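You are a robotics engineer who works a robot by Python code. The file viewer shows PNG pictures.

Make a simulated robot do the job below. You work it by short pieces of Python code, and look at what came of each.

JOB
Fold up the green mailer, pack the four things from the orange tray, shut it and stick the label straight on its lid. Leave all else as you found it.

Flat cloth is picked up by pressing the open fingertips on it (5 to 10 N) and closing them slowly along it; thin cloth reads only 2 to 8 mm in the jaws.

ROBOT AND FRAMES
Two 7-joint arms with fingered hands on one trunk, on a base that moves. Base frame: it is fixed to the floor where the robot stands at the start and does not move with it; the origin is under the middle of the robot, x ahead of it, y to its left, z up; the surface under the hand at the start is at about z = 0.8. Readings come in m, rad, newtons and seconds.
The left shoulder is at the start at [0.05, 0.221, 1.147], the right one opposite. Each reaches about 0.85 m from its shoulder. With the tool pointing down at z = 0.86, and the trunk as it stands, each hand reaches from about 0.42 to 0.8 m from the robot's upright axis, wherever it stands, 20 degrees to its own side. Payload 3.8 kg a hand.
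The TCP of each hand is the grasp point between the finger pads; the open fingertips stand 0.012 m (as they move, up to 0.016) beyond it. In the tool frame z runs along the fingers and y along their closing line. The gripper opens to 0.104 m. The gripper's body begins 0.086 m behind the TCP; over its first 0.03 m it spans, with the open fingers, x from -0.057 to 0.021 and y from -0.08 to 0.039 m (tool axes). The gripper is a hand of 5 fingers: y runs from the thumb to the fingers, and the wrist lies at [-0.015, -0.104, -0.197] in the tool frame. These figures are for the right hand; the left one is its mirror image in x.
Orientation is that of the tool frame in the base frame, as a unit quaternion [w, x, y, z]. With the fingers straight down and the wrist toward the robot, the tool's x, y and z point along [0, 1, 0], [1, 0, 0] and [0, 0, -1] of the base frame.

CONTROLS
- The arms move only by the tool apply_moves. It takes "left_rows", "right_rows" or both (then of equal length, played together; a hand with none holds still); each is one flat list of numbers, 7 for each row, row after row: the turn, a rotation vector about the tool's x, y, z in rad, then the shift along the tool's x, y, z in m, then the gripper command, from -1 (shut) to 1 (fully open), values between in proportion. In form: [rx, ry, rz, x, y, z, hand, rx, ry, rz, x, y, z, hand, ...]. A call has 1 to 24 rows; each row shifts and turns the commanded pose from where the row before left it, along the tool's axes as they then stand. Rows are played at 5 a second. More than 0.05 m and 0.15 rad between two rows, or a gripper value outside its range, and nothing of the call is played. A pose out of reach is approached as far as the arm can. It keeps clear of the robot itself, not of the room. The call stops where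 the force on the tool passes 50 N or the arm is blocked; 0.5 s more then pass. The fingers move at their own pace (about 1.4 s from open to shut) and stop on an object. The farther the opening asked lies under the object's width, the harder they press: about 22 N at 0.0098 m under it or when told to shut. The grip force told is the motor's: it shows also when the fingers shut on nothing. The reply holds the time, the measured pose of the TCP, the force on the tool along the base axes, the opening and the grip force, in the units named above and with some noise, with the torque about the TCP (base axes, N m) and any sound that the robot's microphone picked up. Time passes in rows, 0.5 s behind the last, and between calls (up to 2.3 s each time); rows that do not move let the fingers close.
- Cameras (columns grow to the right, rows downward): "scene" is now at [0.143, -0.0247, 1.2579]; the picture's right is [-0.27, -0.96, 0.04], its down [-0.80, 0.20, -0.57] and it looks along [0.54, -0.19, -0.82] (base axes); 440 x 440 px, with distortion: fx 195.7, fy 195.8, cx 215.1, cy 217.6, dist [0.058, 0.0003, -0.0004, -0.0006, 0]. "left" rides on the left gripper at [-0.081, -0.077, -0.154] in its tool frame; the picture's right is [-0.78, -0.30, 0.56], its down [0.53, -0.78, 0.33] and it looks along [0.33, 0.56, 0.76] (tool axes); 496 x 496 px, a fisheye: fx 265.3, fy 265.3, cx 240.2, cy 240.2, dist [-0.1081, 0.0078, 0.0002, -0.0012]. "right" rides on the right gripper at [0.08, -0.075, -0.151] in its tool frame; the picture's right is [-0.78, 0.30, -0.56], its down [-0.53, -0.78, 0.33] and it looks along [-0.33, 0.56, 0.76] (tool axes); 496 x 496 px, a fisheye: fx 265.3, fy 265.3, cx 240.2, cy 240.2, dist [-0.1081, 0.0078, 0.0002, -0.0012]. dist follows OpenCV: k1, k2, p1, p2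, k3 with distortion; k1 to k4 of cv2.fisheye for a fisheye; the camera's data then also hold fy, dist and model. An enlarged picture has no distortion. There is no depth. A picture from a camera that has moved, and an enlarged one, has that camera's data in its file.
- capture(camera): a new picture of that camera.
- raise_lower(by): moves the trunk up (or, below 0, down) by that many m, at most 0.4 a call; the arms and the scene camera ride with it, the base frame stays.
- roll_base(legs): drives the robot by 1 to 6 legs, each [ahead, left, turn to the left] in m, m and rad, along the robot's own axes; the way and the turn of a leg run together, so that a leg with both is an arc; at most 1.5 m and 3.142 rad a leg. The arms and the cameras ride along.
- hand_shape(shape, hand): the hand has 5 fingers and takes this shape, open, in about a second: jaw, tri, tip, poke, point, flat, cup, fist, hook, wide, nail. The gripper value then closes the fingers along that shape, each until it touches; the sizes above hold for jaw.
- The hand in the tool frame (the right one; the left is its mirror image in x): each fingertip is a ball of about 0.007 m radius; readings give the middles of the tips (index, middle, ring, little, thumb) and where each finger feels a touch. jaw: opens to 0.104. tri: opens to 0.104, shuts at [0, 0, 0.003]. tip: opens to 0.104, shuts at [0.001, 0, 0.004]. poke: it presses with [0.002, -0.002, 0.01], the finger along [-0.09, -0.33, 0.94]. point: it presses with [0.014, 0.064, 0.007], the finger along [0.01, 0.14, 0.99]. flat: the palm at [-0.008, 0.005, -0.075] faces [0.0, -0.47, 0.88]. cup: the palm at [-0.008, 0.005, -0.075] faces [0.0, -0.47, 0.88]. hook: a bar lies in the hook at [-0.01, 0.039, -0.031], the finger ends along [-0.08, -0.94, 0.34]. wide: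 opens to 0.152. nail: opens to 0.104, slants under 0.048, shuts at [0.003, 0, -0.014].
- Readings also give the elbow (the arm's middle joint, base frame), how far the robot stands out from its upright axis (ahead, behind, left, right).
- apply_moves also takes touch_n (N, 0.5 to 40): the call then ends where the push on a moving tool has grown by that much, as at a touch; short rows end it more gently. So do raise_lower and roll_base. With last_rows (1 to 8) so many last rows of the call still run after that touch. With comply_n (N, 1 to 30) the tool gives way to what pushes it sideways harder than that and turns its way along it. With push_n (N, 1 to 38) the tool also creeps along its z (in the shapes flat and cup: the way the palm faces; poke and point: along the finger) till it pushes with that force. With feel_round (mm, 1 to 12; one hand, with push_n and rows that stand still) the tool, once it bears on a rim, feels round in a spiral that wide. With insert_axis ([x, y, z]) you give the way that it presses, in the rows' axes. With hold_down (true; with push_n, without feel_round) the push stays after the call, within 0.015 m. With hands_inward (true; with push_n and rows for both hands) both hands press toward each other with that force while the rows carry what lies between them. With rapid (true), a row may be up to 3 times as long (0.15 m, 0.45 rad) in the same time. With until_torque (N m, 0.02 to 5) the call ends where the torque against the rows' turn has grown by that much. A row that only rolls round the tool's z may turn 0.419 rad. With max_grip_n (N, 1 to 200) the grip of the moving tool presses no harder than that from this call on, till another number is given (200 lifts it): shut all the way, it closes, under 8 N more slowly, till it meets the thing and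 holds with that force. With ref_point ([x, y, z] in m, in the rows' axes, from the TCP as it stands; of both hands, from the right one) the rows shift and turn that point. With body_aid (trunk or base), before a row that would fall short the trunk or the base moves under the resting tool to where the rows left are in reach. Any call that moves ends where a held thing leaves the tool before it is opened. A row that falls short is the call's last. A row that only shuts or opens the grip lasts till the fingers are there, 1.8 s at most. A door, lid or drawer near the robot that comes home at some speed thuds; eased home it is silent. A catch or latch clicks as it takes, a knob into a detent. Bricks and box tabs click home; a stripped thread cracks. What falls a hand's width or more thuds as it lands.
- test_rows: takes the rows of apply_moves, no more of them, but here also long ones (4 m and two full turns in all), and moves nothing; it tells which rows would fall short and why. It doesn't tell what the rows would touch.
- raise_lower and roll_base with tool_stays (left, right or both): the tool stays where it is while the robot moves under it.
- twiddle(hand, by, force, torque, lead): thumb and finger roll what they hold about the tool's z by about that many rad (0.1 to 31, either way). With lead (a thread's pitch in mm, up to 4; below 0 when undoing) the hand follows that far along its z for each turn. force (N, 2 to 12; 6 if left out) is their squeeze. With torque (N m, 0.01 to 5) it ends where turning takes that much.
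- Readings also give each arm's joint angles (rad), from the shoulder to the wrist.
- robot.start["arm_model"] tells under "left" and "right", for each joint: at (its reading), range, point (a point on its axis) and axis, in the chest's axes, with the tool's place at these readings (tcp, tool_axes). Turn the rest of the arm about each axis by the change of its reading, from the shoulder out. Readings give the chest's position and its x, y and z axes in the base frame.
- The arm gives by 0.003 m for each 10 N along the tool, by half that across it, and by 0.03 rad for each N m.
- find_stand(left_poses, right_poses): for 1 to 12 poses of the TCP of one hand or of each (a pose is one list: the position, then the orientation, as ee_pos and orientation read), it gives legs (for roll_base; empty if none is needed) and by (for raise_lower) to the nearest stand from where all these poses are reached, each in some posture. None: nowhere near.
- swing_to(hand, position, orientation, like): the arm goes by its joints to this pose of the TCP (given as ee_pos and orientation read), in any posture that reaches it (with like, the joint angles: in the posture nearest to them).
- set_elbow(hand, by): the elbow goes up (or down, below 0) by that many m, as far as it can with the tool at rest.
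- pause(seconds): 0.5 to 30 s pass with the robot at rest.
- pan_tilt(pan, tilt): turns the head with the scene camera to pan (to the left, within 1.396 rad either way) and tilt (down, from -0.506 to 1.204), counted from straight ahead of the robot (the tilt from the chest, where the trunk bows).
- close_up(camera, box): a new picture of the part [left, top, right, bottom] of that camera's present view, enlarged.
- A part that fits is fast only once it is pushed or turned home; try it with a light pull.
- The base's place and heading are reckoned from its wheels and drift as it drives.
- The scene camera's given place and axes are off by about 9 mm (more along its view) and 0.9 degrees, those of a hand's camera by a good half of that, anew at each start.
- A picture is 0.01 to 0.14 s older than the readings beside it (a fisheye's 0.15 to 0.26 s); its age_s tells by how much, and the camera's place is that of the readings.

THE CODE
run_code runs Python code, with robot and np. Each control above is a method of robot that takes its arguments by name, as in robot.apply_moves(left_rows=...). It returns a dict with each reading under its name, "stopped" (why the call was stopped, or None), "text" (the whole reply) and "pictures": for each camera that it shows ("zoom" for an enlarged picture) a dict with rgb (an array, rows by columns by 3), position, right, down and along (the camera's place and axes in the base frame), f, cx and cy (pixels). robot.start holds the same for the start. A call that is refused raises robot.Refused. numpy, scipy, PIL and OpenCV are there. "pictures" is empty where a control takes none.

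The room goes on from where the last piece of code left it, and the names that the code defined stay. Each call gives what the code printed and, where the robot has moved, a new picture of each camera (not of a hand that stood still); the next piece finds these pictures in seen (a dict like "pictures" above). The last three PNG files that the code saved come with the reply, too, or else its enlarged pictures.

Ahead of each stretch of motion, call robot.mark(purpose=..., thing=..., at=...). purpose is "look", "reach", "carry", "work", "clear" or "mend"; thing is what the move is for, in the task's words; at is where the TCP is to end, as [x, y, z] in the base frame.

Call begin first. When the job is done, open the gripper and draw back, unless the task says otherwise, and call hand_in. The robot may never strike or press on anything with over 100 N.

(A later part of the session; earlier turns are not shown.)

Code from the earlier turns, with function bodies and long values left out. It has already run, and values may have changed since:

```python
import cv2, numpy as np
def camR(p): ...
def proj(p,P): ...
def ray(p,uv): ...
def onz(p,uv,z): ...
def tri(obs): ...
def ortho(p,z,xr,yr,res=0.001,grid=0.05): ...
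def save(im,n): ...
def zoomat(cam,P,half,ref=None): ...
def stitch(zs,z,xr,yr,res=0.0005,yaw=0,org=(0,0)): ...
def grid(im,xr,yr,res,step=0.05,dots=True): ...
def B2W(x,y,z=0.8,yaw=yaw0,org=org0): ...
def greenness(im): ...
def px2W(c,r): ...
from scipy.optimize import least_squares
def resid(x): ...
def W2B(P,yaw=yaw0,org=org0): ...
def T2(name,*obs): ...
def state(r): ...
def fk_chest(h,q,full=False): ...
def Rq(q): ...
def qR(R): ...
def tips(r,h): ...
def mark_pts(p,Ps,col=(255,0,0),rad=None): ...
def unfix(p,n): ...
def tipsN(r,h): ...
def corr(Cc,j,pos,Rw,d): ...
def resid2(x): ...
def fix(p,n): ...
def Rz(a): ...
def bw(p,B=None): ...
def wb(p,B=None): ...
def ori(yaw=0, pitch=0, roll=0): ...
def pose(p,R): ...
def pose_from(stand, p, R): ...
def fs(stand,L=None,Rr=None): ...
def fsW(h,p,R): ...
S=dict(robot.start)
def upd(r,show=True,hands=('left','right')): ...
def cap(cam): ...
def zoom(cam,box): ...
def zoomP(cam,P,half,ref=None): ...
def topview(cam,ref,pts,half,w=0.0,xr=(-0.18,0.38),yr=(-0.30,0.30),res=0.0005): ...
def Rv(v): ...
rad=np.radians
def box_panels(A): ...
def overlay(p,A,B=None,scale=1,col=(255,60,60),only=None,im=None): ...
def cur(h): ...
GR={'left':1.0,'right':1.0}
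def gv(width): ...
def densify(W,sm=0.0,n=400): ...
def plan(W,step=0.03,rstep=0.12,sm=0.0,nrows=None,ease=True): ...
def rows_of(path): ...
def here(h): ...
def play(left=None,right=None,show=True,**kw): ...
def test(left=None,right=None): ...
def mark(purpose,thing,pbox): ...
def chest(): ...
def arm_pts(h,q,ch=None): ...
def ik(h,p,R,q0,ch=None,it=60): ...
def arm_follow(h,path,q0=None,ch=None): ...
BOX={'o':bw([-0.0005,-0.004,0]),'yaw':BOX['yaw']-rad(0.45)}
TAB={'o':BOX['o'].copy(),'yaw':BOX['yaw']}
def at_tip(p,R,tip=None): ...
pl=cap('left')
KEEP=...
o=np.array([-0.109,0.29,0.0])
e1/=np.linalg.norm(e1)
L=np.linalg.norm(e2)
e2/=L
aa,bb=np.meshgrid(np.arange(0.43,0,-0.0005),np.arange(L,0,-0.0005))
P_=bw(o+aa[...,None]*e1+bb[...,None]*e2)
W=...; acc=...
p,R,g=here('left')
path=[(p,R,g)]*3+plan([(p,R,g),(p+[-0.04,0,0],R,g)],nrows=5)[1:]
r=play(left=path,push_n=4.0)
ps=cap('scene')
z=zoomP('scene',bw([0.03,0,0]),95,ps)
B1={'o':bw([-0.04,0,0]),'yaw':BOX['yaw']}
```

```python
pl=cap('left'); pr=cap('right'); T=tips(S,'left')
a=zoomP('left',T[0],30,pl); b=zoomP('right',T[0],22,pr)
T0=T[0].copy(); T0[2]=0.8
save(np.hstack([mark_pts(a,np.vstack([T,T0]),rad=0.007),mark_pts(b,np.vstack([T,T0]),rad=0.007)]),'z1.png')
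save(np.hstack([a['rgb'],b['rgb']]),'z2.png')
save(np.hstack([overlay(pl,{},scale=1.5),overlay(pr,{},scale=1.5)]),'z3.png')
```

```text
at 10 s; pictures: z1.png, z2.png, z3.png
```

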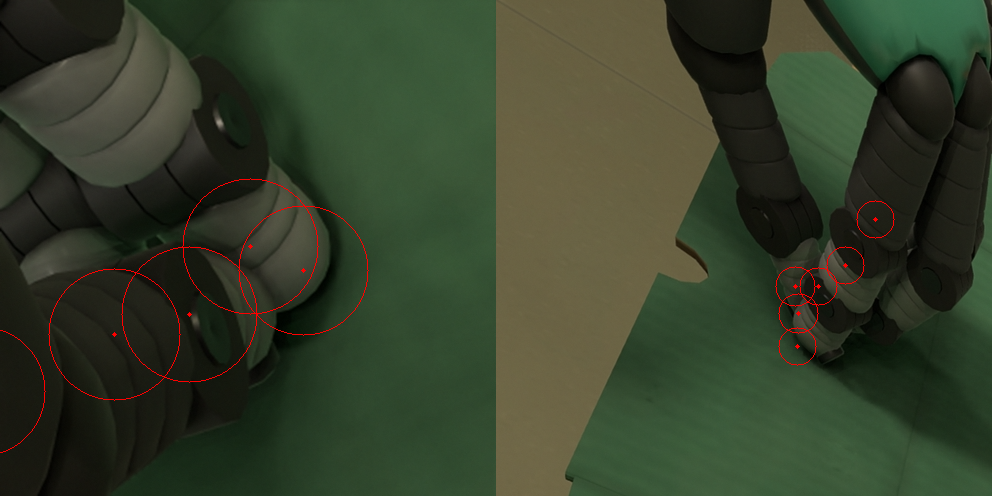

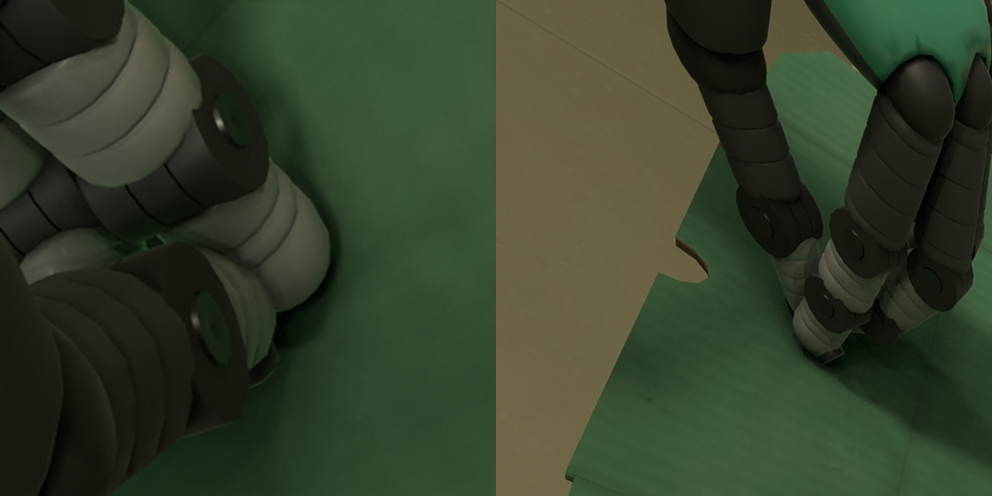

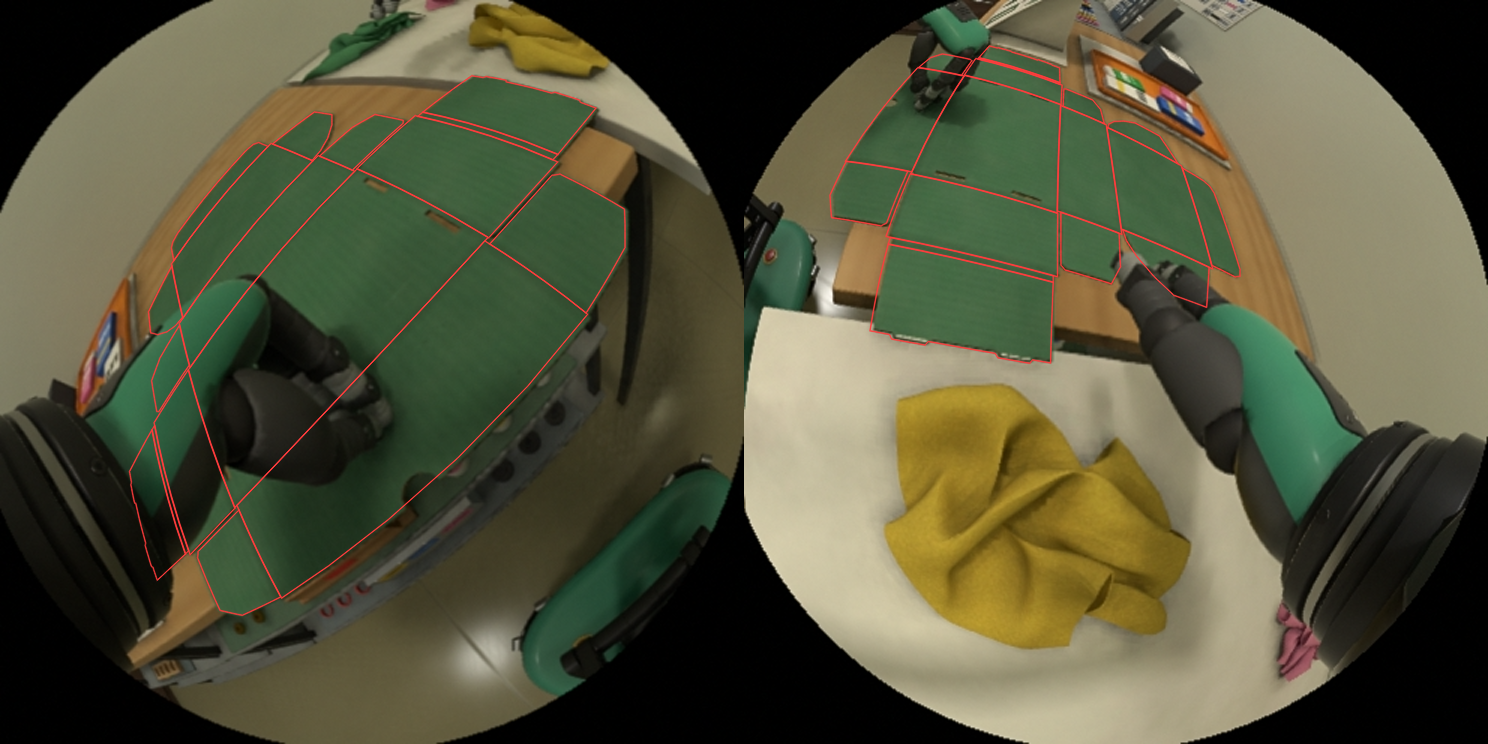

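```python
lib2=r'''
MCP=np.array([[0.006,0.021,-0.069],[-0.011,0.024,-0.066],[-0.028,0.021,-0.068],[-0.044,0.012,-0.073]])
FL=np.array([0.088,0.094,0.090,0.074])
TIPS={'flat':np.array([[0.0126,0.0966,-0.0252],[-0.0101,0.1062,-0.0192],[-0.0332,0.0982,-0.0232],[-0.054,0.0747,-0.0363],[0.041,0.0555,-0.0472]])}
def jaw_tips(width):
    f=np.clip(width/0.104,0,1)
    a=np.array([[0.006,0.007,0.004],[-0.011,0.007,0.004],[-0.027,0.008,0],[-0.042,0.01,-0.012],[0,-0.008,0.003]]); b=np.array([[0.006,0.059,0.003],[-0.011,0.059,0.004],[-0.028,0.06,0],[-0.043,0.057,-0.019],[0,-0.06,0.002]])
    return a*(1-f)+b*f
def hand_spheres(T):
    """right hand, tool frame: centres, radii, names"""
    Cs=[];Rs=[];Ns=[]
    def capsule(a,b,r0,r1,n,name):
        for t in np.linspace(0,1,n): Cs.append(np.array(a)*(1-t)+np.array(b)*t); Rs.append(r0*(1-t)+r1*t); Ns.append(name)
    def chain(base,tip,Ls,split,side):
        d=tip-base; D=np.linalg.norm(d); e=d/D; n=side-(side@e)*e; n/=np.linalg.norm(n); lo,hi=0,2.4
        for i in range(25):
            m=(lo+hi)/2; an=np.array([0,m*split[0],m*(split[0]+split[1])]); v=np.array([(Ls*np.cos(an)).sum(),(Ls*np.sin(an)).sum()])
            if np.linalg.norm(v)>D: lo=m
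            else: hi=m
        an=an-np.arctan2(v[1],v[0]); pts=[base]
        for L,a in zip(Ls,an): pts.append(pts[-1]+L*(np.cos(a)*e-np.sin(a)*n))
        pts[-1]=tip; return pts
    for i,nm in enumerate(('index','middle','ring','little')):
        p=chain(MCP[i],T[i],FL[i]*np.array([0.52,0.28,0.20]),(1,0.7),np.array([0,0.9,-0.4]))
        capsule(p[0],p[1],0.0105,0.0095,9,nm); capsule(p[1],p[2],0.009,0.0085,6,nm); capsule(p[2],p[3],0.0075,0.007,5,nm)
        d=(p[3]-p[2])/np.linalg.norm(p[3]-p[2]); dor=np.cross([1,0,0],-d); dor*=np.sign(dor@[0,0.9,-0.4]) if abs(dor@[0,0.9,-0.4])>0.2 else 1
        capsule(p[3]+0.004*d+0.0035*dor,p[3]+0.0085*d+0.0065*dor,0.0065,0.001,2,nm)
    b=np.array([0.010,-0.028,-0.092]); side=np.array([0.3,-1,0]) if T[4][0]<0.02 else np.array([1,-0.3,0])
    p=chain(b,T[4],np.array([0.048,0.034,0.020]),(0.6,1),side)
    capsule(p[0],p[1],0.017,0.013,8,'thumb'); capsule(p[1],p[2],0.011,0.0095,7,'thumb'); capsule(p[2],p[3],0.008,0.007,5,'thumb')
    for x in (0.004,-0.018,-0.040): capsule([x,0.012,-0.076],[x,-0.045,-0.112],0.016,0.018,6,'palm')
    capsule([-0.015,-0.06,-0.137],[-0.015,-0.104,-0.197],0.038,0.042,5,'wrist')
    capsule([0.084,-0.082,-0.160],[0.084,-0.082,-0.160],0.028,0.028,1,'cam'); capsule([0.084,-0.082,-0.160],[0.02,-0.08,-0.165],0.013,0.013,5,'cam')
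    return np.array(Cs),np.array(Rs),np.array(Ns)
_HC={}
def hand_at(h,p,R,shape='jaw',g=1.0):
    key=(shape,round(float(g),2))
    if key not in _HC: _HC[key]=hand_spheres(jaw_tips((g+1)*0.052) if shape=='jaw' else TIPS[shape])
    Cs,Rs,Ns=_HC[key]
    return (Cs*([1,1,1] if h=='right' else [-1,1,1]))@R.T+p,Rs,Ns
def panel_dist(Cs,Rs,pan):
    P,T=pan; Ti=np.linalg.inv(T); X=Cs@Ti[:3,:3].T+Ti[:3,3]; Q=(P@Ti[:3,:3].T+Ti[:3,3])[:,:2]
    A=Q; B=np.roll(Q,-1,0); E=B-A; d=X[:,None,:2]-A[None]; t=np.clip((d*E).sum(-1)/(E*E).sum(-1),0,1)
    de=np.linalg.norm(d-t[...,None]*E,axis=-1).min(1)
    cr=((A[None,:,1]>X[:,None,1])!=(B[None,:,1]>X[:,None,1]))&(X[:,None,0]<E[None,:,0]*(X[:,None,1]-A[None,:,1])/(E[None,:,1]+1e-12)+A[None,:,0])
    de[cr.sum(1)%2==1]=0
    return np.hypot(de,np.maximum(np.abs(X[:,2]+0.001)-0.001,0))-Rs, X
def gaps(H,A,skip=(),lim=0.01):
    out=[]
    for n,pan in box_panels(A).items():
        if n in skip: continue
        d,X=panel_dist(H[0],H[1],pan); i=d.argmin()
        if d[i]<lim: out.append('%s:%s %.1f'%(n,H[2][i],d[i]*1000))
    return out
def push_angle(H,A,key,panels,hi=170,lo=0):
    """lowest angle of that hinge, coming from hi, at which the panels are still free of the hand"""
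    a=dict(A); last=None
    for th in np.arange(hi,lo-0.1,-1.0):
        a[key]=th; B=box_panels(a)
        for n in panels:
            d,X=panel_dist(H[0],H[1],B[n]); i=d.argmin()
            if d[i]<0: return th+1,n,H[2][i],X[i]
    return lo,None,None,None
def slab(Cs,Rs,lo,hi):
    d=np.maximum(np.maximum(np.array(lo)-Cs,Cs-np.array(hi)),0); return np.linalg.norm(d,axis=1)-Rs
def room(Cs,Rs,Ns,lim=0.012):
    X=wb(bw(Cs),TAB); X=X@Rz(rad(1.6)); out=[]
    Y=X-np.array([-0.105,0,0]); e2=np.array([0.149,0,0.264]); L=np.linalg.norm(e2); e2=e2/L; e3=np.array([e2[2],0,-e2[0]])
    Yc=np.stack([Y@e2,Y[:,1],Y@e3],1)
    for n,d in (('bench',slab(X,Rs,[-0.119,-0.242,-0.035],[0.5,0.76,-0.002])),('white',slab(X,Rs,[-0.175,-1.2,-0.03],[0.5,-0.262,-0.002])),
                ('card',slab(Yc,Rs,[0,0.29,0],[L,0.725,0.006])),('cardback',slab(X,Rs,[-0.02,0.29,0],[0.09,0.725,0.06])),('yellow',slab(X,Rs,[-0.105,-0.47,0],[0.075,-0.295,0.04])),
                ('tray',slab(X,Rs,[0.128,0.195,0],[0.45,0.45,0.022])),('block',slab(X,Rs,[0.29,0.44,0],[0.41,0.58,0.08])),('wall',slab(X,Rs,[0.5,-2,-1],[0.6,2,2]))):
        i=d.argmin()
        if d[i]<lim: out.append('%s:%s %.1f'%(n,Ns[i],d[i]*1000))
    return out
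def arm_spheres(pts):
    Cs=[];Rs=[];Ns=[]
    for t in np.linspace(0,1,8): Cs.append(pts[3]*(1-t)+pts[5]*t); Rs.append(0.04 if t>0 else 0.06); Ns.append('forearm' if t>0 else 'elbow')
    for t in np.linspace(0.3,0.9,4): Cs.append(pts[1]*(1-t)+pts[3]*t); Rs.append(0.05); Ns.append('upper')
    return np.array(Cs),np.array(Rs),np.array(Ns)
def cat(a,b): return tuple(np.concatenate([x,y]) for x,y in zip(a,b))
def between(H1,H2):
    d=np.linalg.norm(H1[0][:,None]-H2[0][None],axis=-1)-H1[1][:,None]-H2[1][None]; i,j=np.unravel_index(d.argmin(),d.shape); return '%s-%s %.0f'%(H1[2][i],H2[2][j],d[i,j]*1000)
def draw(Hs,A,name=None,size=0.36,c=(0,0,0.1),px=420):
    ims=[]
    for ax,ay,sx,sy in ((1,0,-1,-1),(1,2,-1,-1),(0,2,1,-1)):
        im=np.full((px,px,3),255,np.uint8); k=px/(2*size)
        f=lambda P:np.stack([px/2+sx*(P[...,ax]-c[ax])*k,px/2+sy*(P[...,ay]-c[ay])*k],-1)
        for j,H in enumerate(Hs):
            for q,r in zip(f(H[0]),H[1]): cv2.circle(im,(int(q[0]),int(q[1])),max(1,int(r*k)),[(120,120,230),(230,140,100),(160,160,160)][j%3],1)
        for n,(P,T) in box_panels(A).items(): cv2.polylines(im,[np.round(f(P)).astype(np.int32)],True,(0,120,0),1,cv2.LINE_AA)
        ims.append(im)
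    im=np.hstack(ims)
    if name: save(im,name)
    return im
'''
open('lib2.py','w').write(lib2); exec(lib2)
MID=TIPS['flat'][1]; RING=TIPS['flat'][2]; IDX=TIPS['flat'][0]
def fo(yaw,pitch,roll=0):
    # flat hand: roll about the fingers' own direction (positive lifts the thumb side)
    return ori(yaw,pitch)@Rv(np.array([0,0.88,0.47])*rad(roll))
print(fo(0,0,20)[:,0])
HOLD=(np.array([0.022,0.055,0.015]),ori(-15,0),-1)
HL=hand_at('left',HOLD[0],HOLD[1],'jaw',-1)
def fw_pose(th):
    r_=0.057+0.004*min(th/60,1); off=0.0105; t=rad(th)
    tip=np.array([-0.0755-r_*np.cos(t)-off*np.sin(t),-0.045,-0.001+r_*np.sin(t)-off*np.cos(t)])
    R=fo(np.interp(th,[0,112],[48,42]),np.interp(th,[0,30,112],[8,5,-8]),np.interp(th,[0,112],[15,10]))
    return (at_tip(tip,R,RING),R,1.0)
q=S['right_joint angles']
for th in (-20,-10,0,10,20,35,50,65,80,95,112):
    p,R,g=fw_pose(th); H=hand_at('right',p,R,'flat'); q,e=ik('right',p,R,q)
    print(th,push_angle(H,{},'fw',['fw','efR'],hi=140),room(*H),between(H,HL),q.round(2),round(e,4))
print(gaps(HL,{'fw':120}))
draw([hand_at('right',*fw_pose(-10)[:2],'flat'),HL],{},'z1.png',size=0.3,c=(-0.1,-0.05,0.1))
```

```text
[0.1608 0.94   0.301 ]
-20 (np.float64(5.0), 'fw', np.str_('little'), array([-0.153 , -0.1014, -0.0107])) ['bench:ring -4.3'] middle-thumb 143 [-0.05  0.84 -0.57  2.29  0.66 -0.79  0.18] 0.0
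-10 (np.float64(9.0), 'fw', np.str_('little'), array([-0.1545, -0.0985, -0.009 ])) ['bench:ring 0.6'] middle-thumb 144 [-0.07  0.86 -0.56  2.33  0.65 -0.8   0.19] 0.0001
0 (np.float64(14.0), 'fw', np.str_('little'), array([-0.1527, -0.0937, -0.0098])) ['bench:ring 4.0'] middle-thumb 143 [-0.08  0.87 -0.55  2.36  0.65 -0.82  0.21] 0.0001
10 (np.float64(20.0), 'fw', np.str_('little'), array([-0.1534, -0.0909, -0.0089])) ['bench:ring 5.6'] middle-thumb 141 [-0.07  0.86 -0.54  2.4   0.63 -0.88  0.25] 0.0
20 (np.float64(27.0), 'fw', np.str_('little'), array([-0.15  , -0.0859, -0.0094])) ['bench:ring 10.0'] middle-thumb 137 [-0.05  0.86 -0.53  2.44  0.62 -0.95  0.28] 0.0
35 (np.float64(38.0), 'fw', np.str_('little'), array([-0.138 , -0.0752, -0.0075])) [] index-cam 122 [ 0.01  0.83 -0.53  2.47  0.62 -1.06  0.32] 0.0
50 (np.float64(53.0), 'fw', np.str_('little'), array([-0.1414, -0.0749, -0.0081])) [] index-cam 106 [ 0.1   0.8  -0.54  2.48  0.65 -1.19  0.35] 0.0
65 (np.float64(67.0), 'fw', np.str_('little'), array([-0.1444, -0.0746, -0.0083])) [] index-cam 89 [ 0.21  0.75 -0.56  2.47  0.68 -1.32  0.37] 0.0
80 (np.float64(82.0), 'fw', np.str_('ring'), array([-0.1353, -0.0419, -0.0083])) [] index-cam 74 [ 0.31  0.7  -0.57  2.43  0.71 -1.42  0.39] 0.0
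95 (np.float64(97.0), 'fw', np.str_('ring'), array([-0.1363, -0.042 , -0.0082])) [] index-cam 60 [ 0.4   0.65 -0.59  2.37  0.73 -1.51  0.39] 0.0
112 (np.float64(114.0), 'fw', np.str_('ring'), array([-0.1373, -0.042 , -0.0083])) [] index-cam 51 [ 0.49  0.59 -0.62  2.29  0.75 -1.58  0.39] 0.0
['base:index -0.4']
at 10 s; pictures: z1.png
```

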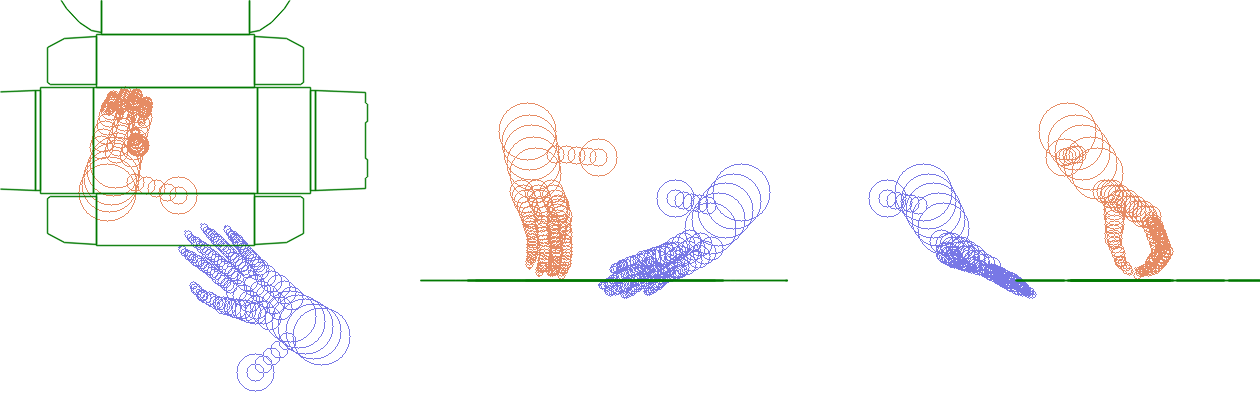

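```python
def fw_pose(th):
    r_=0.057+0.004*min(th/60,1); off=0.0105; t=rad(th)
    tip=np.array([-0.0755-r_*np.cos(t)-off*np.sin(t),-0.04,-0.001+r_*np.sin(t)-off*np.cos(t)])
    R=fo(np.interp(th,[0,112],[53,48]),np.interp(th,[0,30,112],[8,6,-6]),np.interp(th,[0,112],[20,12]))
    return (at_tip(tip,R,RING),R,1.0)
def check(h,path,A,shape='jaw',other=None,skip=(),every=1,lim=0.01):
    fol=arm_follow(h,path)
    for i in range(0,len(path),every):
        p,R,g=path[i]; H=hand_at(h,p,R,shape,g); q,e,pts=fol[i]; HA=cat(H,arm_spheres(pts))
        o=other[min(i,len(other)-1)] if isinstance(other,list) else other
        print(i,p.round(3),gaps(HA,A[min(i,len(A)-1)] if isinstance(A,list) else A,skip,lim),room(*HA),between(HA,o) if o is not None else '',q.round(2),'IK %.3f'%e if e>1e-3 else '')
Re=fw_pose(0)[1]
pathR=plan([here('right'),(at_tip([-0.05,-0.20,0.09],ori(60,3),RING),ori(60,3),1),(at_tip([-0.185,-0.10,0.045],Re,RING),Re,1),(at_tip([-0.178,-0.088,-0.018],Re,RING),Re,1),(at_tip([-0.158,-0.066,-0.022],Re,RING),Re,1)],step=0.035,sm=0.03)
p,R,g=here('left')
pathL=plan([(p,R,g),(p+[0.01,0.003,0.018],R,g),(HOLD[0]+[-0.01,-0.003,0.018],HOLD[1],g),(HOLD[0]+[0,0,0.003],HOLD[1],g)],sm=0.02,nrows=len(pathR)-1)
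check('right',pathR,{},'flat',[hand_at('left',p,R,'jaw',g) for p,R,g in pathL])
arc=plan([pathR[-1],(at_tip([-0.135,-0.042,-0.019],Re,RING),Re,1)]+[fw_pose(t) for t in range(0,113,8)],step=0.012,sm=0.008)
test(left=pathL,right=pathR); test(right=pathR[::2]+arc)
```

```text
0 [ 0.056 -0.342  0.08 ] [] [] upper-cam 271 [ 1.01  0.77 -0.51  1.16  1.47 -1.47 -1.05] 
1 [ 0.04  -0.335  0.079] [] [] index-index 258 [ 0.93  0.81 -0.49  1.28  1.49 -1.45 -0.99] 
2 [ 0.008 -0.322  0.075] [] [] index-index 228 [ 0.79  0.9  -0.44  1.48  1.53 -1.39 -0.89] 
3 [-0.024 -0.309  0.072] [] [] index-index 203 [ 0.64  0.99 -0.38  1.66  1.56 -1.31 -0.81] 
4 [-0.057 -0.296  0.069] [] [] index-index 185 [ 0.49  1.08 -0.32  1.83  1.58 -1.22 -0.74] 
5 [-0.089 -0.283  0.066] [] [] thumb-cam 166 [ 0.32  1.18 -0.24  1.98  1.61 -1.11 -0.67] 
6 [-0.121 -0.269  0.062] [] [] thumb-cam 149 [ 0.09  1.31 -0.12  2.11  1.64 -0.97 -0.62] 
7 [-0.149 -0.249  0.056] [] [] index-cam 132 [-0.14  1.39  0.02  2.22  1.65 -0.84 -0.52] 
8 [-0.175 -0.227  0.05 ] [] [] index-cam 119 [-0.35  1.38  0.17  2.31  1.59 -0.78 -0.41] 
9 [-0.202 -0.205  0.043] [] [] index-cam 114 [-0.46  1.31  0.22  2.39  1.48 -0.77 -0.29] 
10 [-0.228 -0.183  0.036] [] [] index-cam 118 [-0.54  1.25  0.22  2.46  1.37 -0.75 -0.18] 
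11 [-0.254 -0.161  0.03 ] [] [] index-cam 129 [-0.58  1.2   0.16  2.51  1.28 -0.74 -0.1 ] IK 0.003
12 [-0.279 -0.14   0.019] [] [] middle-cam 148 [-0.56  1.13  0.04  2.51  1.21 -0.72 -0.08] IK 0.012
13 [-0.277 -0.131 -0.015] [] [] middle-cam 176 [-0.5   1.07 -0.12  2.49  1.02 -0.69 -0.02] 
14 [-0.266 -0.117 -0.042] [] [] index-cam 187 [-0.34  0.99 -0.3   2.39  0.95 -0.71 -0.03] 
15 [-0.255 -0.104 -0.044] [] [] middle-thumb 179 [-0.25  0.92 -0.37  2.36  0.92 -0.76 -0.02] 
TEST 15 rows: right hand would fall short: row 11, 12 (row 11: joint 4 at its end (1 is at the shoulder); short by 0.009 m and 0.017 rad; another posture of the arm reaches the last pose; with body_aid the robot looks for a place from which the rows are in reach)
left fingertips at the last pose, as now bent (base frame): [[0.509, -0.115, 0.812], [0.519, -0.1, 0.813], [0.529, -0.087, 0.816], [0.541, -0.076, 0.828], [0.511, -0.106, 0.815]]
right fingertips at the last pose, as now bent (base frame): [[0.28, -0.118, 0.795], [0.298, -0.132, 0.783], [0.3, -0.155, 0.78], [0.288, -0.187, 0.782], [0.232, -0.115, 0.821]]
TEST 23 rows: right hand would fall short: row 6 (row 6: joint 4 at its end (1 is at the shoulder); short by 0.04 m and 0.07 rad; another posture of the arm reaches the last pose; with body_aid the robot looks for a place from which the rows are in reach)
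right fingertips at the last pose, as now bent (base frame): [[0.382, -0.125, 0.871], [0.398, -0.142, 0.86], [0.399, -0.166, 0.862], [0.387, -0.196, 0.872], [0.339, -0.115, 0.902]]
at 10 s; pictures: scene
```

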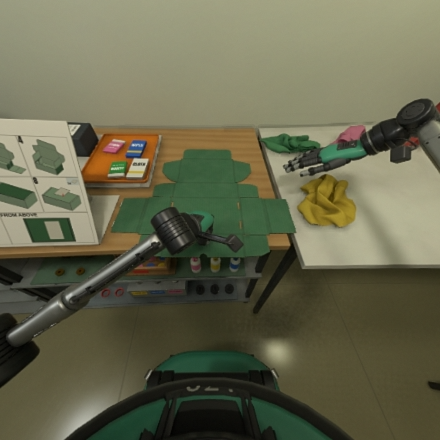

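```python
def fw_pose(th):
    r_=0.057+0.004*min(th/60,1); off=0.0105; t=rad(th)
    tip=np.array([-0.0755-r_*np.cos(t)-off*np.sin(t),-0.04,-0.001+r_*np.sin(t)-off*np.cos(t)])
    R=fo(np.interp(th,[0,112],[58,52]),np.interp(th,[0,30,112],[8,6,-6]),np.interp(th,[0,112],[24,16]))
    return (at_tip(tip,R,RING),R,1.0)
Re=fw_pose(0)[1]; Rm=fo(72,6,20)
pathR=plan([here('right'),(at_tip([-0.05,-0.20,0.08],ori(68,3),RING),ori(68,3),1),(at_tip([-0.178,-0.11,0.025],Rm,RING),Rm,1),(at_tip([-0.178,-0.09,-0.02],Rm,RING),fo(66,7,24),1),(at_tip([-0.158,-0.068,-0.024],Re,RING),Re,1)],step=0.035,sm=0.025)
pathL=plan([(p,R,g),(p+[0.01,0.003,0.018],R,g),(HOLD[0]+[-0.01,-0.003,0.018],HOLD[1],g),(HOLD[0]+[0,0,0.003],HOLD[1],g)],sm=0.02,nrows=len(pathR)-1)
check('right',pathR,{},'flat',[hand_at('left',p_,R_,'jaw',g_) for p_,R_,g_ in pathL])
arc=plan([pathR[-1],(at_tip([-0.136,-0.042,-0.020],Re,RING),Re,1)]+[fw_pose(t) for t in range(0,113,8)],step=0.012,sm=0.008)
for (p_,R_,g_),(q,e,pts) in zip(pathR+arc,arm_follow('right',pathR+arc)):
    H=hand_at('right',p_,R_,'flat'); print(push_angle(H,{},'fw',['fw','efR'],hi=130)[:3],room(*H),q[3].round(2))
test(left=pathL,right=pathR); test(right=pathR+arc[1:])
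```

```text
0 [ 0.056 -0.342  0.08 ] [] [] upper-cam 271 [ 1.01  0.77 -0.51  1.16  1.47 -1.47 -1.05] 
1 [ 0.041 -0.336  0.078] [] [] index-index 258 [ 0.94  0.81 -0.49  1.26  1.49 -1.46 -1.01] 
2 [ 0.011 -0.325  0.073] [] [] index-index 229 [ 0.81  0.88 -0.45  1.44  1.53 -1.41 -0.95] 
3 [-0.019 -0.314  0.068] [] [] index-index 205 [ 0.68  0.96 -0.4   1.59  1.57 -1.36 -0.9 ] 
4 [-0.049 -0.302  0.063] [] [] index-index 188 [ 0.55  1.03 -0.35  1.74  1.61 -1.29 -0.87] 
5 [-0.079 -0.291  0.058] [] [] thumb-cam 179 [ 0.4   1.11 -0.29  1.87  1.65 -1.21 -0.84] 
6 [-0.11  -0.28   0.053] [] [] index-cam 160 [ 0.24  1.2  -0.21  1.99  1.68 -1.12 -0.82] 
7 [-0.137 -0.264  0.045] [] [] index-cam 145 [ 0.12  1.25 -0.16  2.07  1.71 -1.05 -0.78] 
8 [-0.162 -0.245  0.037] [] [] index-cam 136 [ 0.02  1.28 -0.14  2.14  1.72 -1.   -0.72] 
9 [-0.188 -0.227  0.028] [] [] index-cam 135 [-0.07  1.3  -0.12  2.2   1.72 -0.94 -0.67] 
10 [-0.214 -0.209  0.02 ] [] [] index-cam 142 [-0.15  1.31 -0.11  2.25  1.71 -0.9  -0.62] 
11 [-0.239 -0.191  0.012] [] [] middle-cam 154 [-0.21  1.31 -0.12  2.3   1.69 -0.85 -0.57] 
12 [-0.257 -0.173 -0.006] [] [] middle-cam 174 [-0.22  1.27 -0.2   2.31  1.62 -0.81 -0.51] 
13 [-0.257 -0.159 -0.035] [] [] index-cam 195 [-0.19  1.17 -0.31  2.26  1.51 -0.77 -0.44] 
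14 [-0.254 -0.128 -0.041] [] [] index-cam 186 [-0.15  1.08 -0.4   2.28  1.28 -0.72 -0.22] 
15 [-0.253 -0.112 -0.043] ['fw:little 9.4'] [] index-cam 180 [-0.14  1.03 -0.43  2.3   1.15 -0.72 -0.11] 
(0, None, None) [] 1.16
(0, None, None) [] 1.26
(0, None, None) [] 1.44
(0, None, None) [] 1.59
(0, None, None) [] 1.74
(0, None, None) [] 1.87
(0, None, None) [] 1.99
(np.float64(85.0), 'efR', np.str_('middle')) [] 2.07
(np.float64(85.0), 'efR', np.str_('ring')) [] 2.14
(np.float64(63.0), 'efR', np.str_('ring')) [] 2.2
(np.float64(51.0), 'efR', np.str_('little')) [] 2.25
(0, None, None) [] 2.3
(0, None, None) [] 2.31
(0, None, None) [] 2.26
(0, None, None) [] 2.28
(0, None, None) [] 2.3
(0, None, None) [] 2.3
(0, None, None) [] 2.29
(0, None, None) [] 2.28
(np.float64(7.0), 'fw', np.str_('little')) ['bench:little 11.1'] 2.26
(np.float64(14.0), 'fw', np.str_('little')) ['bench:little 4.8'] 2.26
(np.float64(22.0), 'fw', np.str_('little')) ['bench:little 4.9'] 2.3
(np.float64(28.0), 'fw', np.str_('little')) ['bench:ring 8.8'] 2.33
(np.float64(36.0), 'fw', np.str_('little')) [] 2.36
(np.float64(43.0), 'fw', np.str_('little')) [] 2.38
(np.float64(51.0), 'fw', np.str_('little')) [] 2.39
(np.float64(61.0), 'fw', np.str_('little')) [] 2.39
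(np.float64(70.0), 'fw', np.str_('little')) [] 2.38
(np.float64(79.0), 'fw', np.str_('little')) [] 2.36
(np.float64(88.0), 'fw', np.str_('little')) [] 2.33
(np.float64(98.0), 'fw', np.str_('ring')) [] 2.3
(np.float64(108.0), 'fw', np.str_('ring')) [] 2.26
(np.float64(113.0), 'fw', np.str_('ring')) [] 2.23
TEST 15 rows: every row is in reach
left fingertips at the last pose, as now bent (base frame): [[0.509, -0.115, 0.812], [0.519, -0.1, 0.813], [0.529, -0.087, 0.816], [0.541, -0.076, 0.828], [0.511, -0.106, 0.815]]
right fingertips at the last pose, as now bent (base frame): [[0.278, -0.122, 0.796], [0.297, -0.134, 0.783], [0.299, -0.157, 0.778], [0.289, -0.19, 0.778], [0.231, -0.124, 0.823]]
TEST 31 rows: every row is in reach
right fingertips at the last pose, as now bent (base frame): [[0.381, -0.126, 0.873], [0.397, -0.142, 0.861], [0.399, -0.166, 0.862], [0.388, -0.197, 0.871], [0.339, -0.119, 0.906]]
at 10 s; pictures: scene
```

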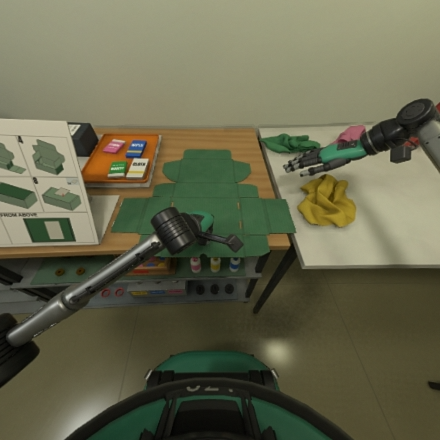

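```python
mark('reach','green mailer',pathR[-1][0])
r=play(left=pathL,right=pathR)
def hold(h,f=10.0,n=4):
    mark('work','green mailer',cur(h)[0])
    r=robot.apply_moves(**{h+'_rows':[0,0,0,0,0,0,float(GR[h])]*n},push_n=f,hold_down=True); upd(r); return r
r=hold('left',10.0)
print(wb(tips(S,'right'))); print(S['left_fingertips'])
pl=cap('left'); pr=cap('right'); ps=cap('scene')
save(np.hstack([overlay(pl,{},scale=1.5),overlay(pr,{},scale=1.5)]),'z3.png')
```

```text
t 13.4 stopped: None
  left box [0.0207 0.0556 0.0149] F [0.3995 0.9058 0.9   ] w 0.0001 gf 21.8 q [0.719, 0.443, -0.719, 1.759, 0.419, -1.323, 0.501]
  right box [-0.2517 -0.1094 -0.0398] F [ 0.1503  0.1656 -0.1   ] w 0.0 gf 0.1 q [-0.152, 1.002, -0.417, 2.304, 1.134, -0.749, -0.108]
  | left joints allow a turn about the tool's z of: [2.269, -1.396]
  | right joints allow a turn about the tool's z of: [1.745, -3.316]
  err left [-1.3335  0.5967 -3.1   ] mm 0.1 deg
  err right [1.3105 2.3233 2.7962] mm 0.2 deg
t 14.4 stopped: None
  left box [0.0227 0.0561 0.0146] F [1.0159 1.2522 9.5   ] w 0.0001 gf 22.0 q [0.717, 0.443, -0.716, 1.756, 0.417, -1.312, 0.501]
  right box [-0.253  -0.1111 -0.0405] F [0.2283 0.5176 0.5   ] w 0.0 gf 0.1 q [-0.154, 1.004, -0.417, 2.304, 1.138, -0.745, -0.113]
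  | left_mean force: [0.75, 0.78, 7.67]
  | right_mean force: [0.01, 0.46, 0.09]
  | left joints allow a turn about the tool's z of: [2.269, -1.745]
[[-0.1909 -0.0415 -0.0025]
 [-0.1698 -0.0462 -0.0157]
 [-0.1581 -0.0673 -0.0216]
 [-0.1549 -0.1018 -0.02  ]
 [-0.2341 -0.0616  0.0242]]
[[-0.0066, 0.0033, 0.0041], [0.0107, 0.0021, 0.0023], [0.0271, 0.0036, -0.0002], [0.0423, 0.0062, -0.0121], [0.0012, -0.001, 0.0013]]
at 14 s; pictures: scene, right, left, z3.png
```

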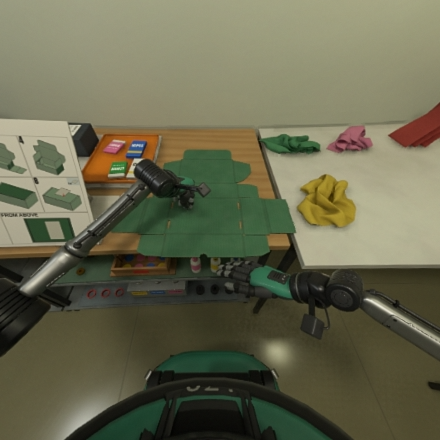

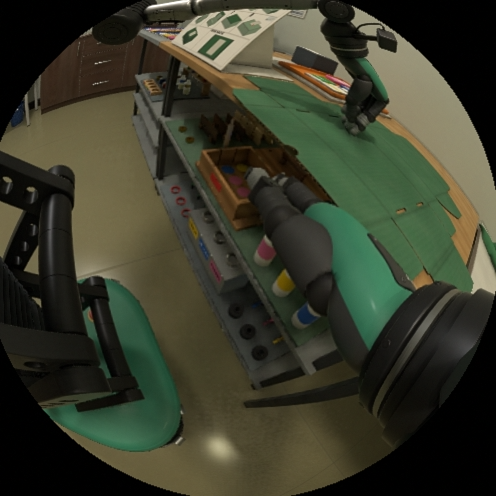

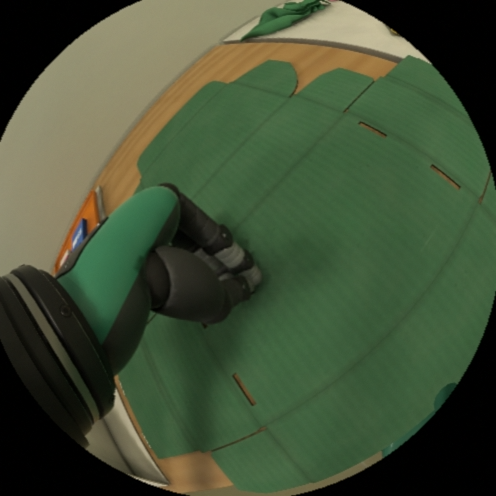

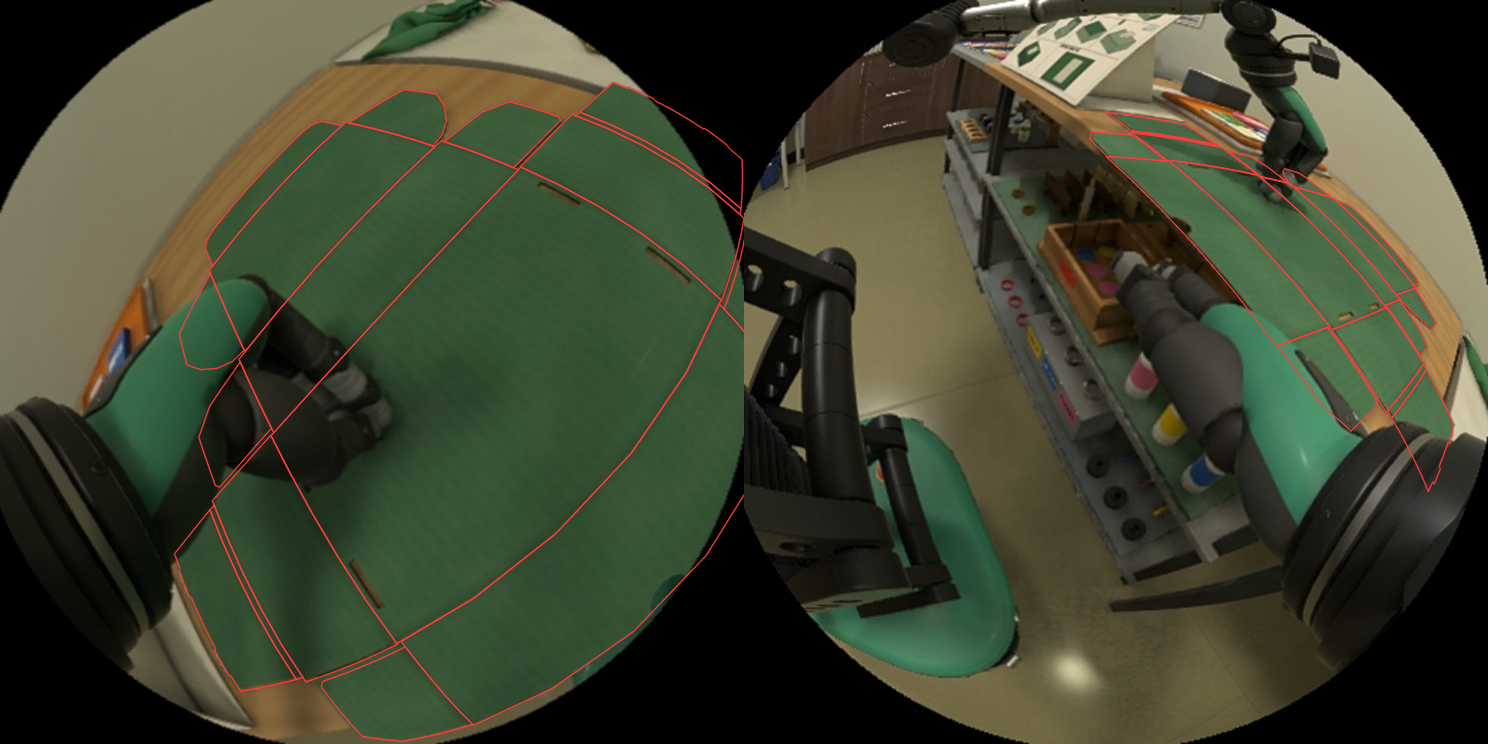

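```python
arc=plan([here('right'),(at_tip([-0.136,-0.042,-0.020],Re,RING),Re,1)]+[fw_pose(t) for t in range(0,57,8)],step=0.012,sm=0.008)
mark('work','green mailer',fw_pose(112)[0])
r=play(right=arc+[arc[-1]]*2)
pl=cap('left'); pr=cap('right'); ps=cap('scene'); z=zoomP('scene',bw([0.0,0,0]),75,ps)
A={'fw':58}
save(np.hstack([overlay(z,A,scale=1.5)[:660],cv2.resize(overlay(pr,A,scale=1.5),(660,660))]),'z3.png')
```

```text
t 17.3 stopped: None
  left box [0.0231 0.0551 0.0196] F [4.4582 0.1205 8.7   ] w 0.0001 gf 21.8 q [0.724, 0.442, -0.712, 1.759, 0.422, -1.321, 0.501]
  right box [-0.2158 -0.0833  0.0274] F [-3.3202 -1.3952 -2.2   ] w 0.0 gf 0.0 q [0.176, 0.845, -0.49, 2.386, 0.977, -1.143, 0.201]
  | left_mean force: [2.77, -1.36, 10.49]
  | right_mean force: [-2.7, -0.01, -2.81]
  | right_touch: [-, -, -, [-0.0551, 0.0619, -0.058], -]
  | right joints allow a turn about the tool's z of: [1.222, -3.491]
  err right [-1.4847 -0.1203 -2.9277] mm 0.6 deg
at 17 s; pictures: scene, right, left, z3.png
```

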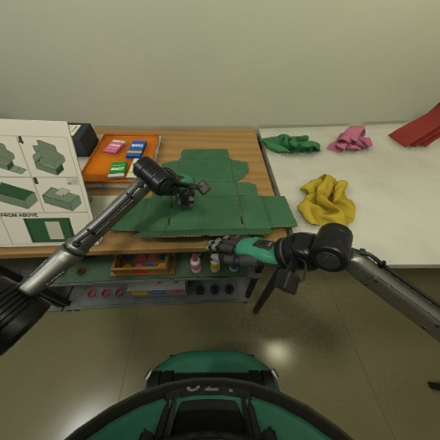

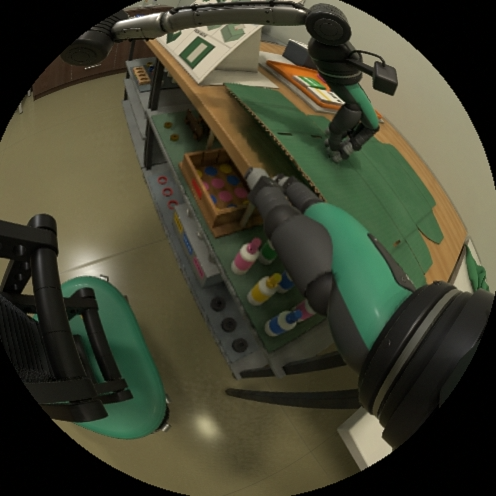

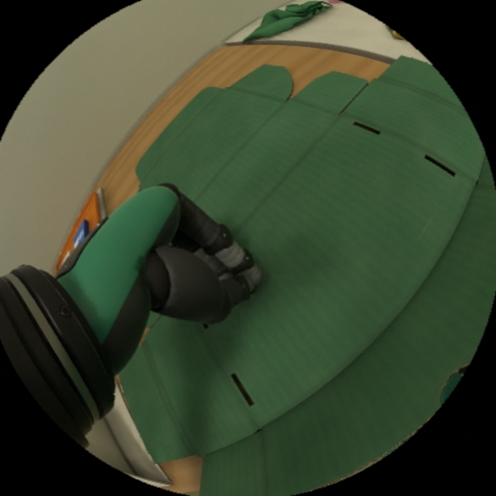

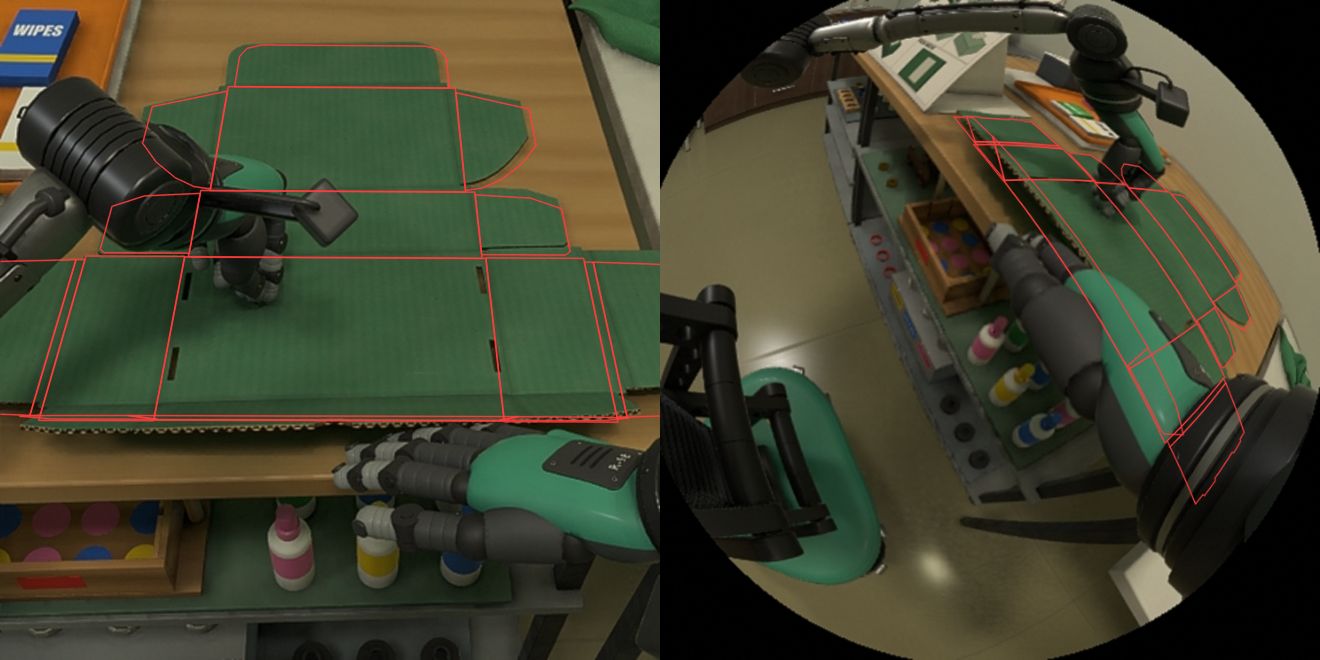

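```python
r=hold('left',20.0,5); print(S['left_fingertips'])
lib3=r'''
def edge_samples(A,names=None,ds=0.008):
    out=[]
    for n,(P,T) in box_panels(A).items():
        if names and n not in names: continue
        for i in range(len(P)):
            a,b=P[i],P[(i+1)%len(P)]; out.append((n,i,a,b))
    return out
def fit_pts(obs,A,free,B=None,pose=True,prior=None):
    """obs: (picture, uv, panel, flat xy of the point on the inner face [, depth under it])"""
    B=dict(B or BOX); x0=np.array([0,0,0]*pose+[A.get(k,0) for k in free],float)
    def unpack(x):
        a=dict(A); a.update(dict(zip(free,x[3*pose:])))
        b={'o':bw([x[0]/1000,x[1]/1000,0],B),'yaw':B['yaw']+rad(x[2])} if pose else B
        return a,b
    def f(x):
        a,b=unpack(x); pn=box_panels(a); out=[]
        for o in obs:
            p,uv,n,xy=o[:4]; T=pn[n][1]; X=bw((T@[xy[0],xy[1],-(o[4] if len(o)>4 else 0),1])[:3],b); d=ray(p,uv)[0]; out+=list(np.cross(X-p['position'],d)*1000)
        return np.concatenate([out,(x-x0)*0.003])
    s=least_squares(f,x0,loss='soft_l1'); a,b=unpack(s.x)
    print('fit',s.x[:3*pose].round(1),{k:round(float(a[k]),1) for k in free},'res mm',np.linalg.norm(s.fun[:3*len(obs)].reshape(-1,3),axis=1).round(1))
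    return a,b
def big(p,s=2,g=50):
    im=cv2.resize(p['rgb'],None,fx=s,fy=s,interpolation=cv2.INTER_CUBIC); return im
def un(uv,s=2): return (np.array(uv,float)+0.5)/s-0.5
def bright(im,g=0.7): return (255*(im/255.0)**g).astype(np.uint8)
'''
open('lib3.py','w').write(lib3); exec(lib3)
pl=cap('left'); pr=cap('right'); ps=cap('scene'); z=zoomP('scene',bw([0.03,0,0]),95,ps)
save(big(z),'z1.png')
```

```text
t 18.8 stopped: None
  left box [0.0237 0.0546 0.0141] F [ 1.7143  0.5577 16.9   ] w 0.0001 gf 22.1 q [0.714, 0.44, -0.716, 1.751, 0.414, -1.3, 0.499]
  right box [-0.2162 -0.0831  0.0273] F [-1.7143 -0.5577 -3.2   ] w 0.0 gf 0.0 q [0.183, 0.841, -0.496, 2.381, 0.983, -1.15, 0.197]
  | left_mean force: [1.99, -0.77, 15.08]
  | right_mean force: [-1.92, 0.62, -3.72]
  | right_touch: [-, -, [-0.035, 0.0897, -0.0401], [-0.0589, 0.0751, -0.0414], -]
  | left joints allow a turn about the tool's z of: [2.094, -1.745]
[[-0.0066, 0.0033, 0.0041], [0.0107, 0.0021, 0.0023], [0.0271, 0.0036, -0.0002], [0.0423, 0.0062, -0.0121], [0.0012, -0.001, 0.0013]]
at 19 s; pictures: scene, left, z1.png
```

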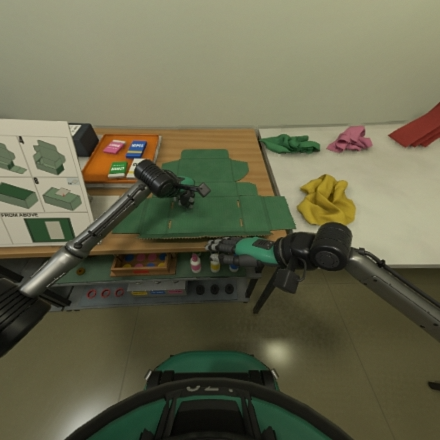

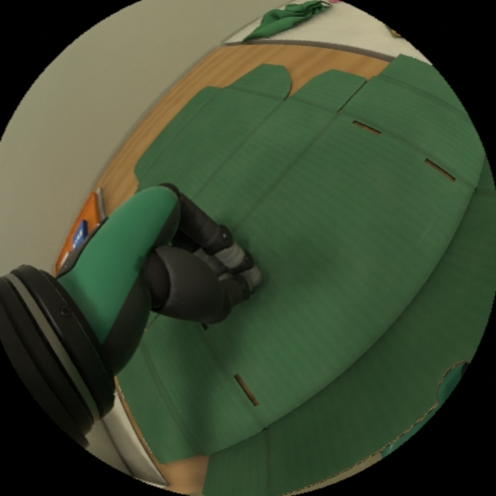

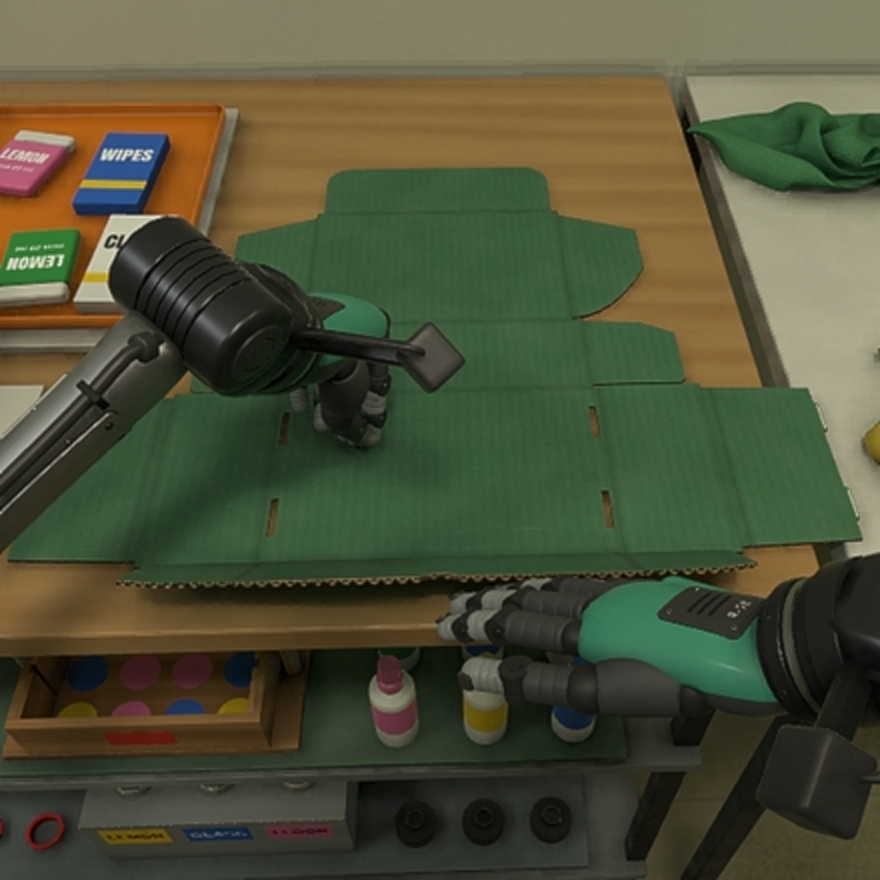

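```python
SL={'L1a':(0.0543,0.1102),'L1b':(0.0245,0.1102),'L2a':(-0.0245,0.1102),'L2b':(-0.0543,0.1102),'R1a':(0.0543,-0.1102),'R1b':(0.0245,-0.1102),'R2a':(-0.0245,-0.1102),'R2b':(-0.0543,-0.1102)}
o=[(z,un(uv),'base',SL[k_]) for k_,uv in {'L1a':(287,413),'L1b':(283,444),'L2a':(275,499),'L2b':(271,537),'R1a':(592,406),'R1b':(596,436),'R2a':(604,490),'R2b':(609,528)}.items()]
o+=[(z,un((808,389)),'iR',(0.069,-0.2718)),(z,un((860,540)),'iR',(-0.069,-0.2718)),(z,un((9,559)),'iL',(-0.069,0.2718)),(z,un((556,211)),'lid',(0.2965,-0.1058))]
o+=[(z,un((117,582)),'efL',(-0.1322,0.183)),(z,un((757,564)),'efR',(-0.1322,-0.183))]
A,B1=fit_pts(o,{'fw':45},['fw'])
save(np.hstack([overlay(z,A,B1,scale=2),cv2.resize(overlay(pl,A,B1,scale=2),(880,880))]),'z1.png')
print(wb(tips(S,'right'),B1))
H=hand_at('right',wb(S['right_ee_pos'],B1),Rz(B1['yaw']).T@Rq(S['right_orientation']),'flat'); print(push_angle(H,{},'fw',['fw','efR'],hi=130))
print(S['right_fingertips'])
```

```text
fit [ 5.9 -2.   2. ] {'fw': 47.0} res mm [0.5 0.5 0.1 1.1 0.4 0.9 1.2 0.9 1.3 0.8 1.2 1.8 0.4 0.7]
[[-0.1578 -0.0039  0.0559]
 [-0.1372 -0.0114  0.0432]
 [-0.1295 -0.0341  0.0386]
 [-0.1274 -0.0671  0.044 ]
 [-0.2016 -0.0179  0.0854]]
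(np.float64(51.0), 'fw', np.str_('little'), array([-0.1417, -0.064 , -0.008 ]))
[[0.0126, 0.0966, -0.0252], [-0.0101, 0.1062, -0.0192], [-0.0322, 0.0961, -0.0217], [-0.0545, 0.0749, -0.0349], [0.041, 0.0555, -0.0472]]
at 19 s; pictures: z1.png
```

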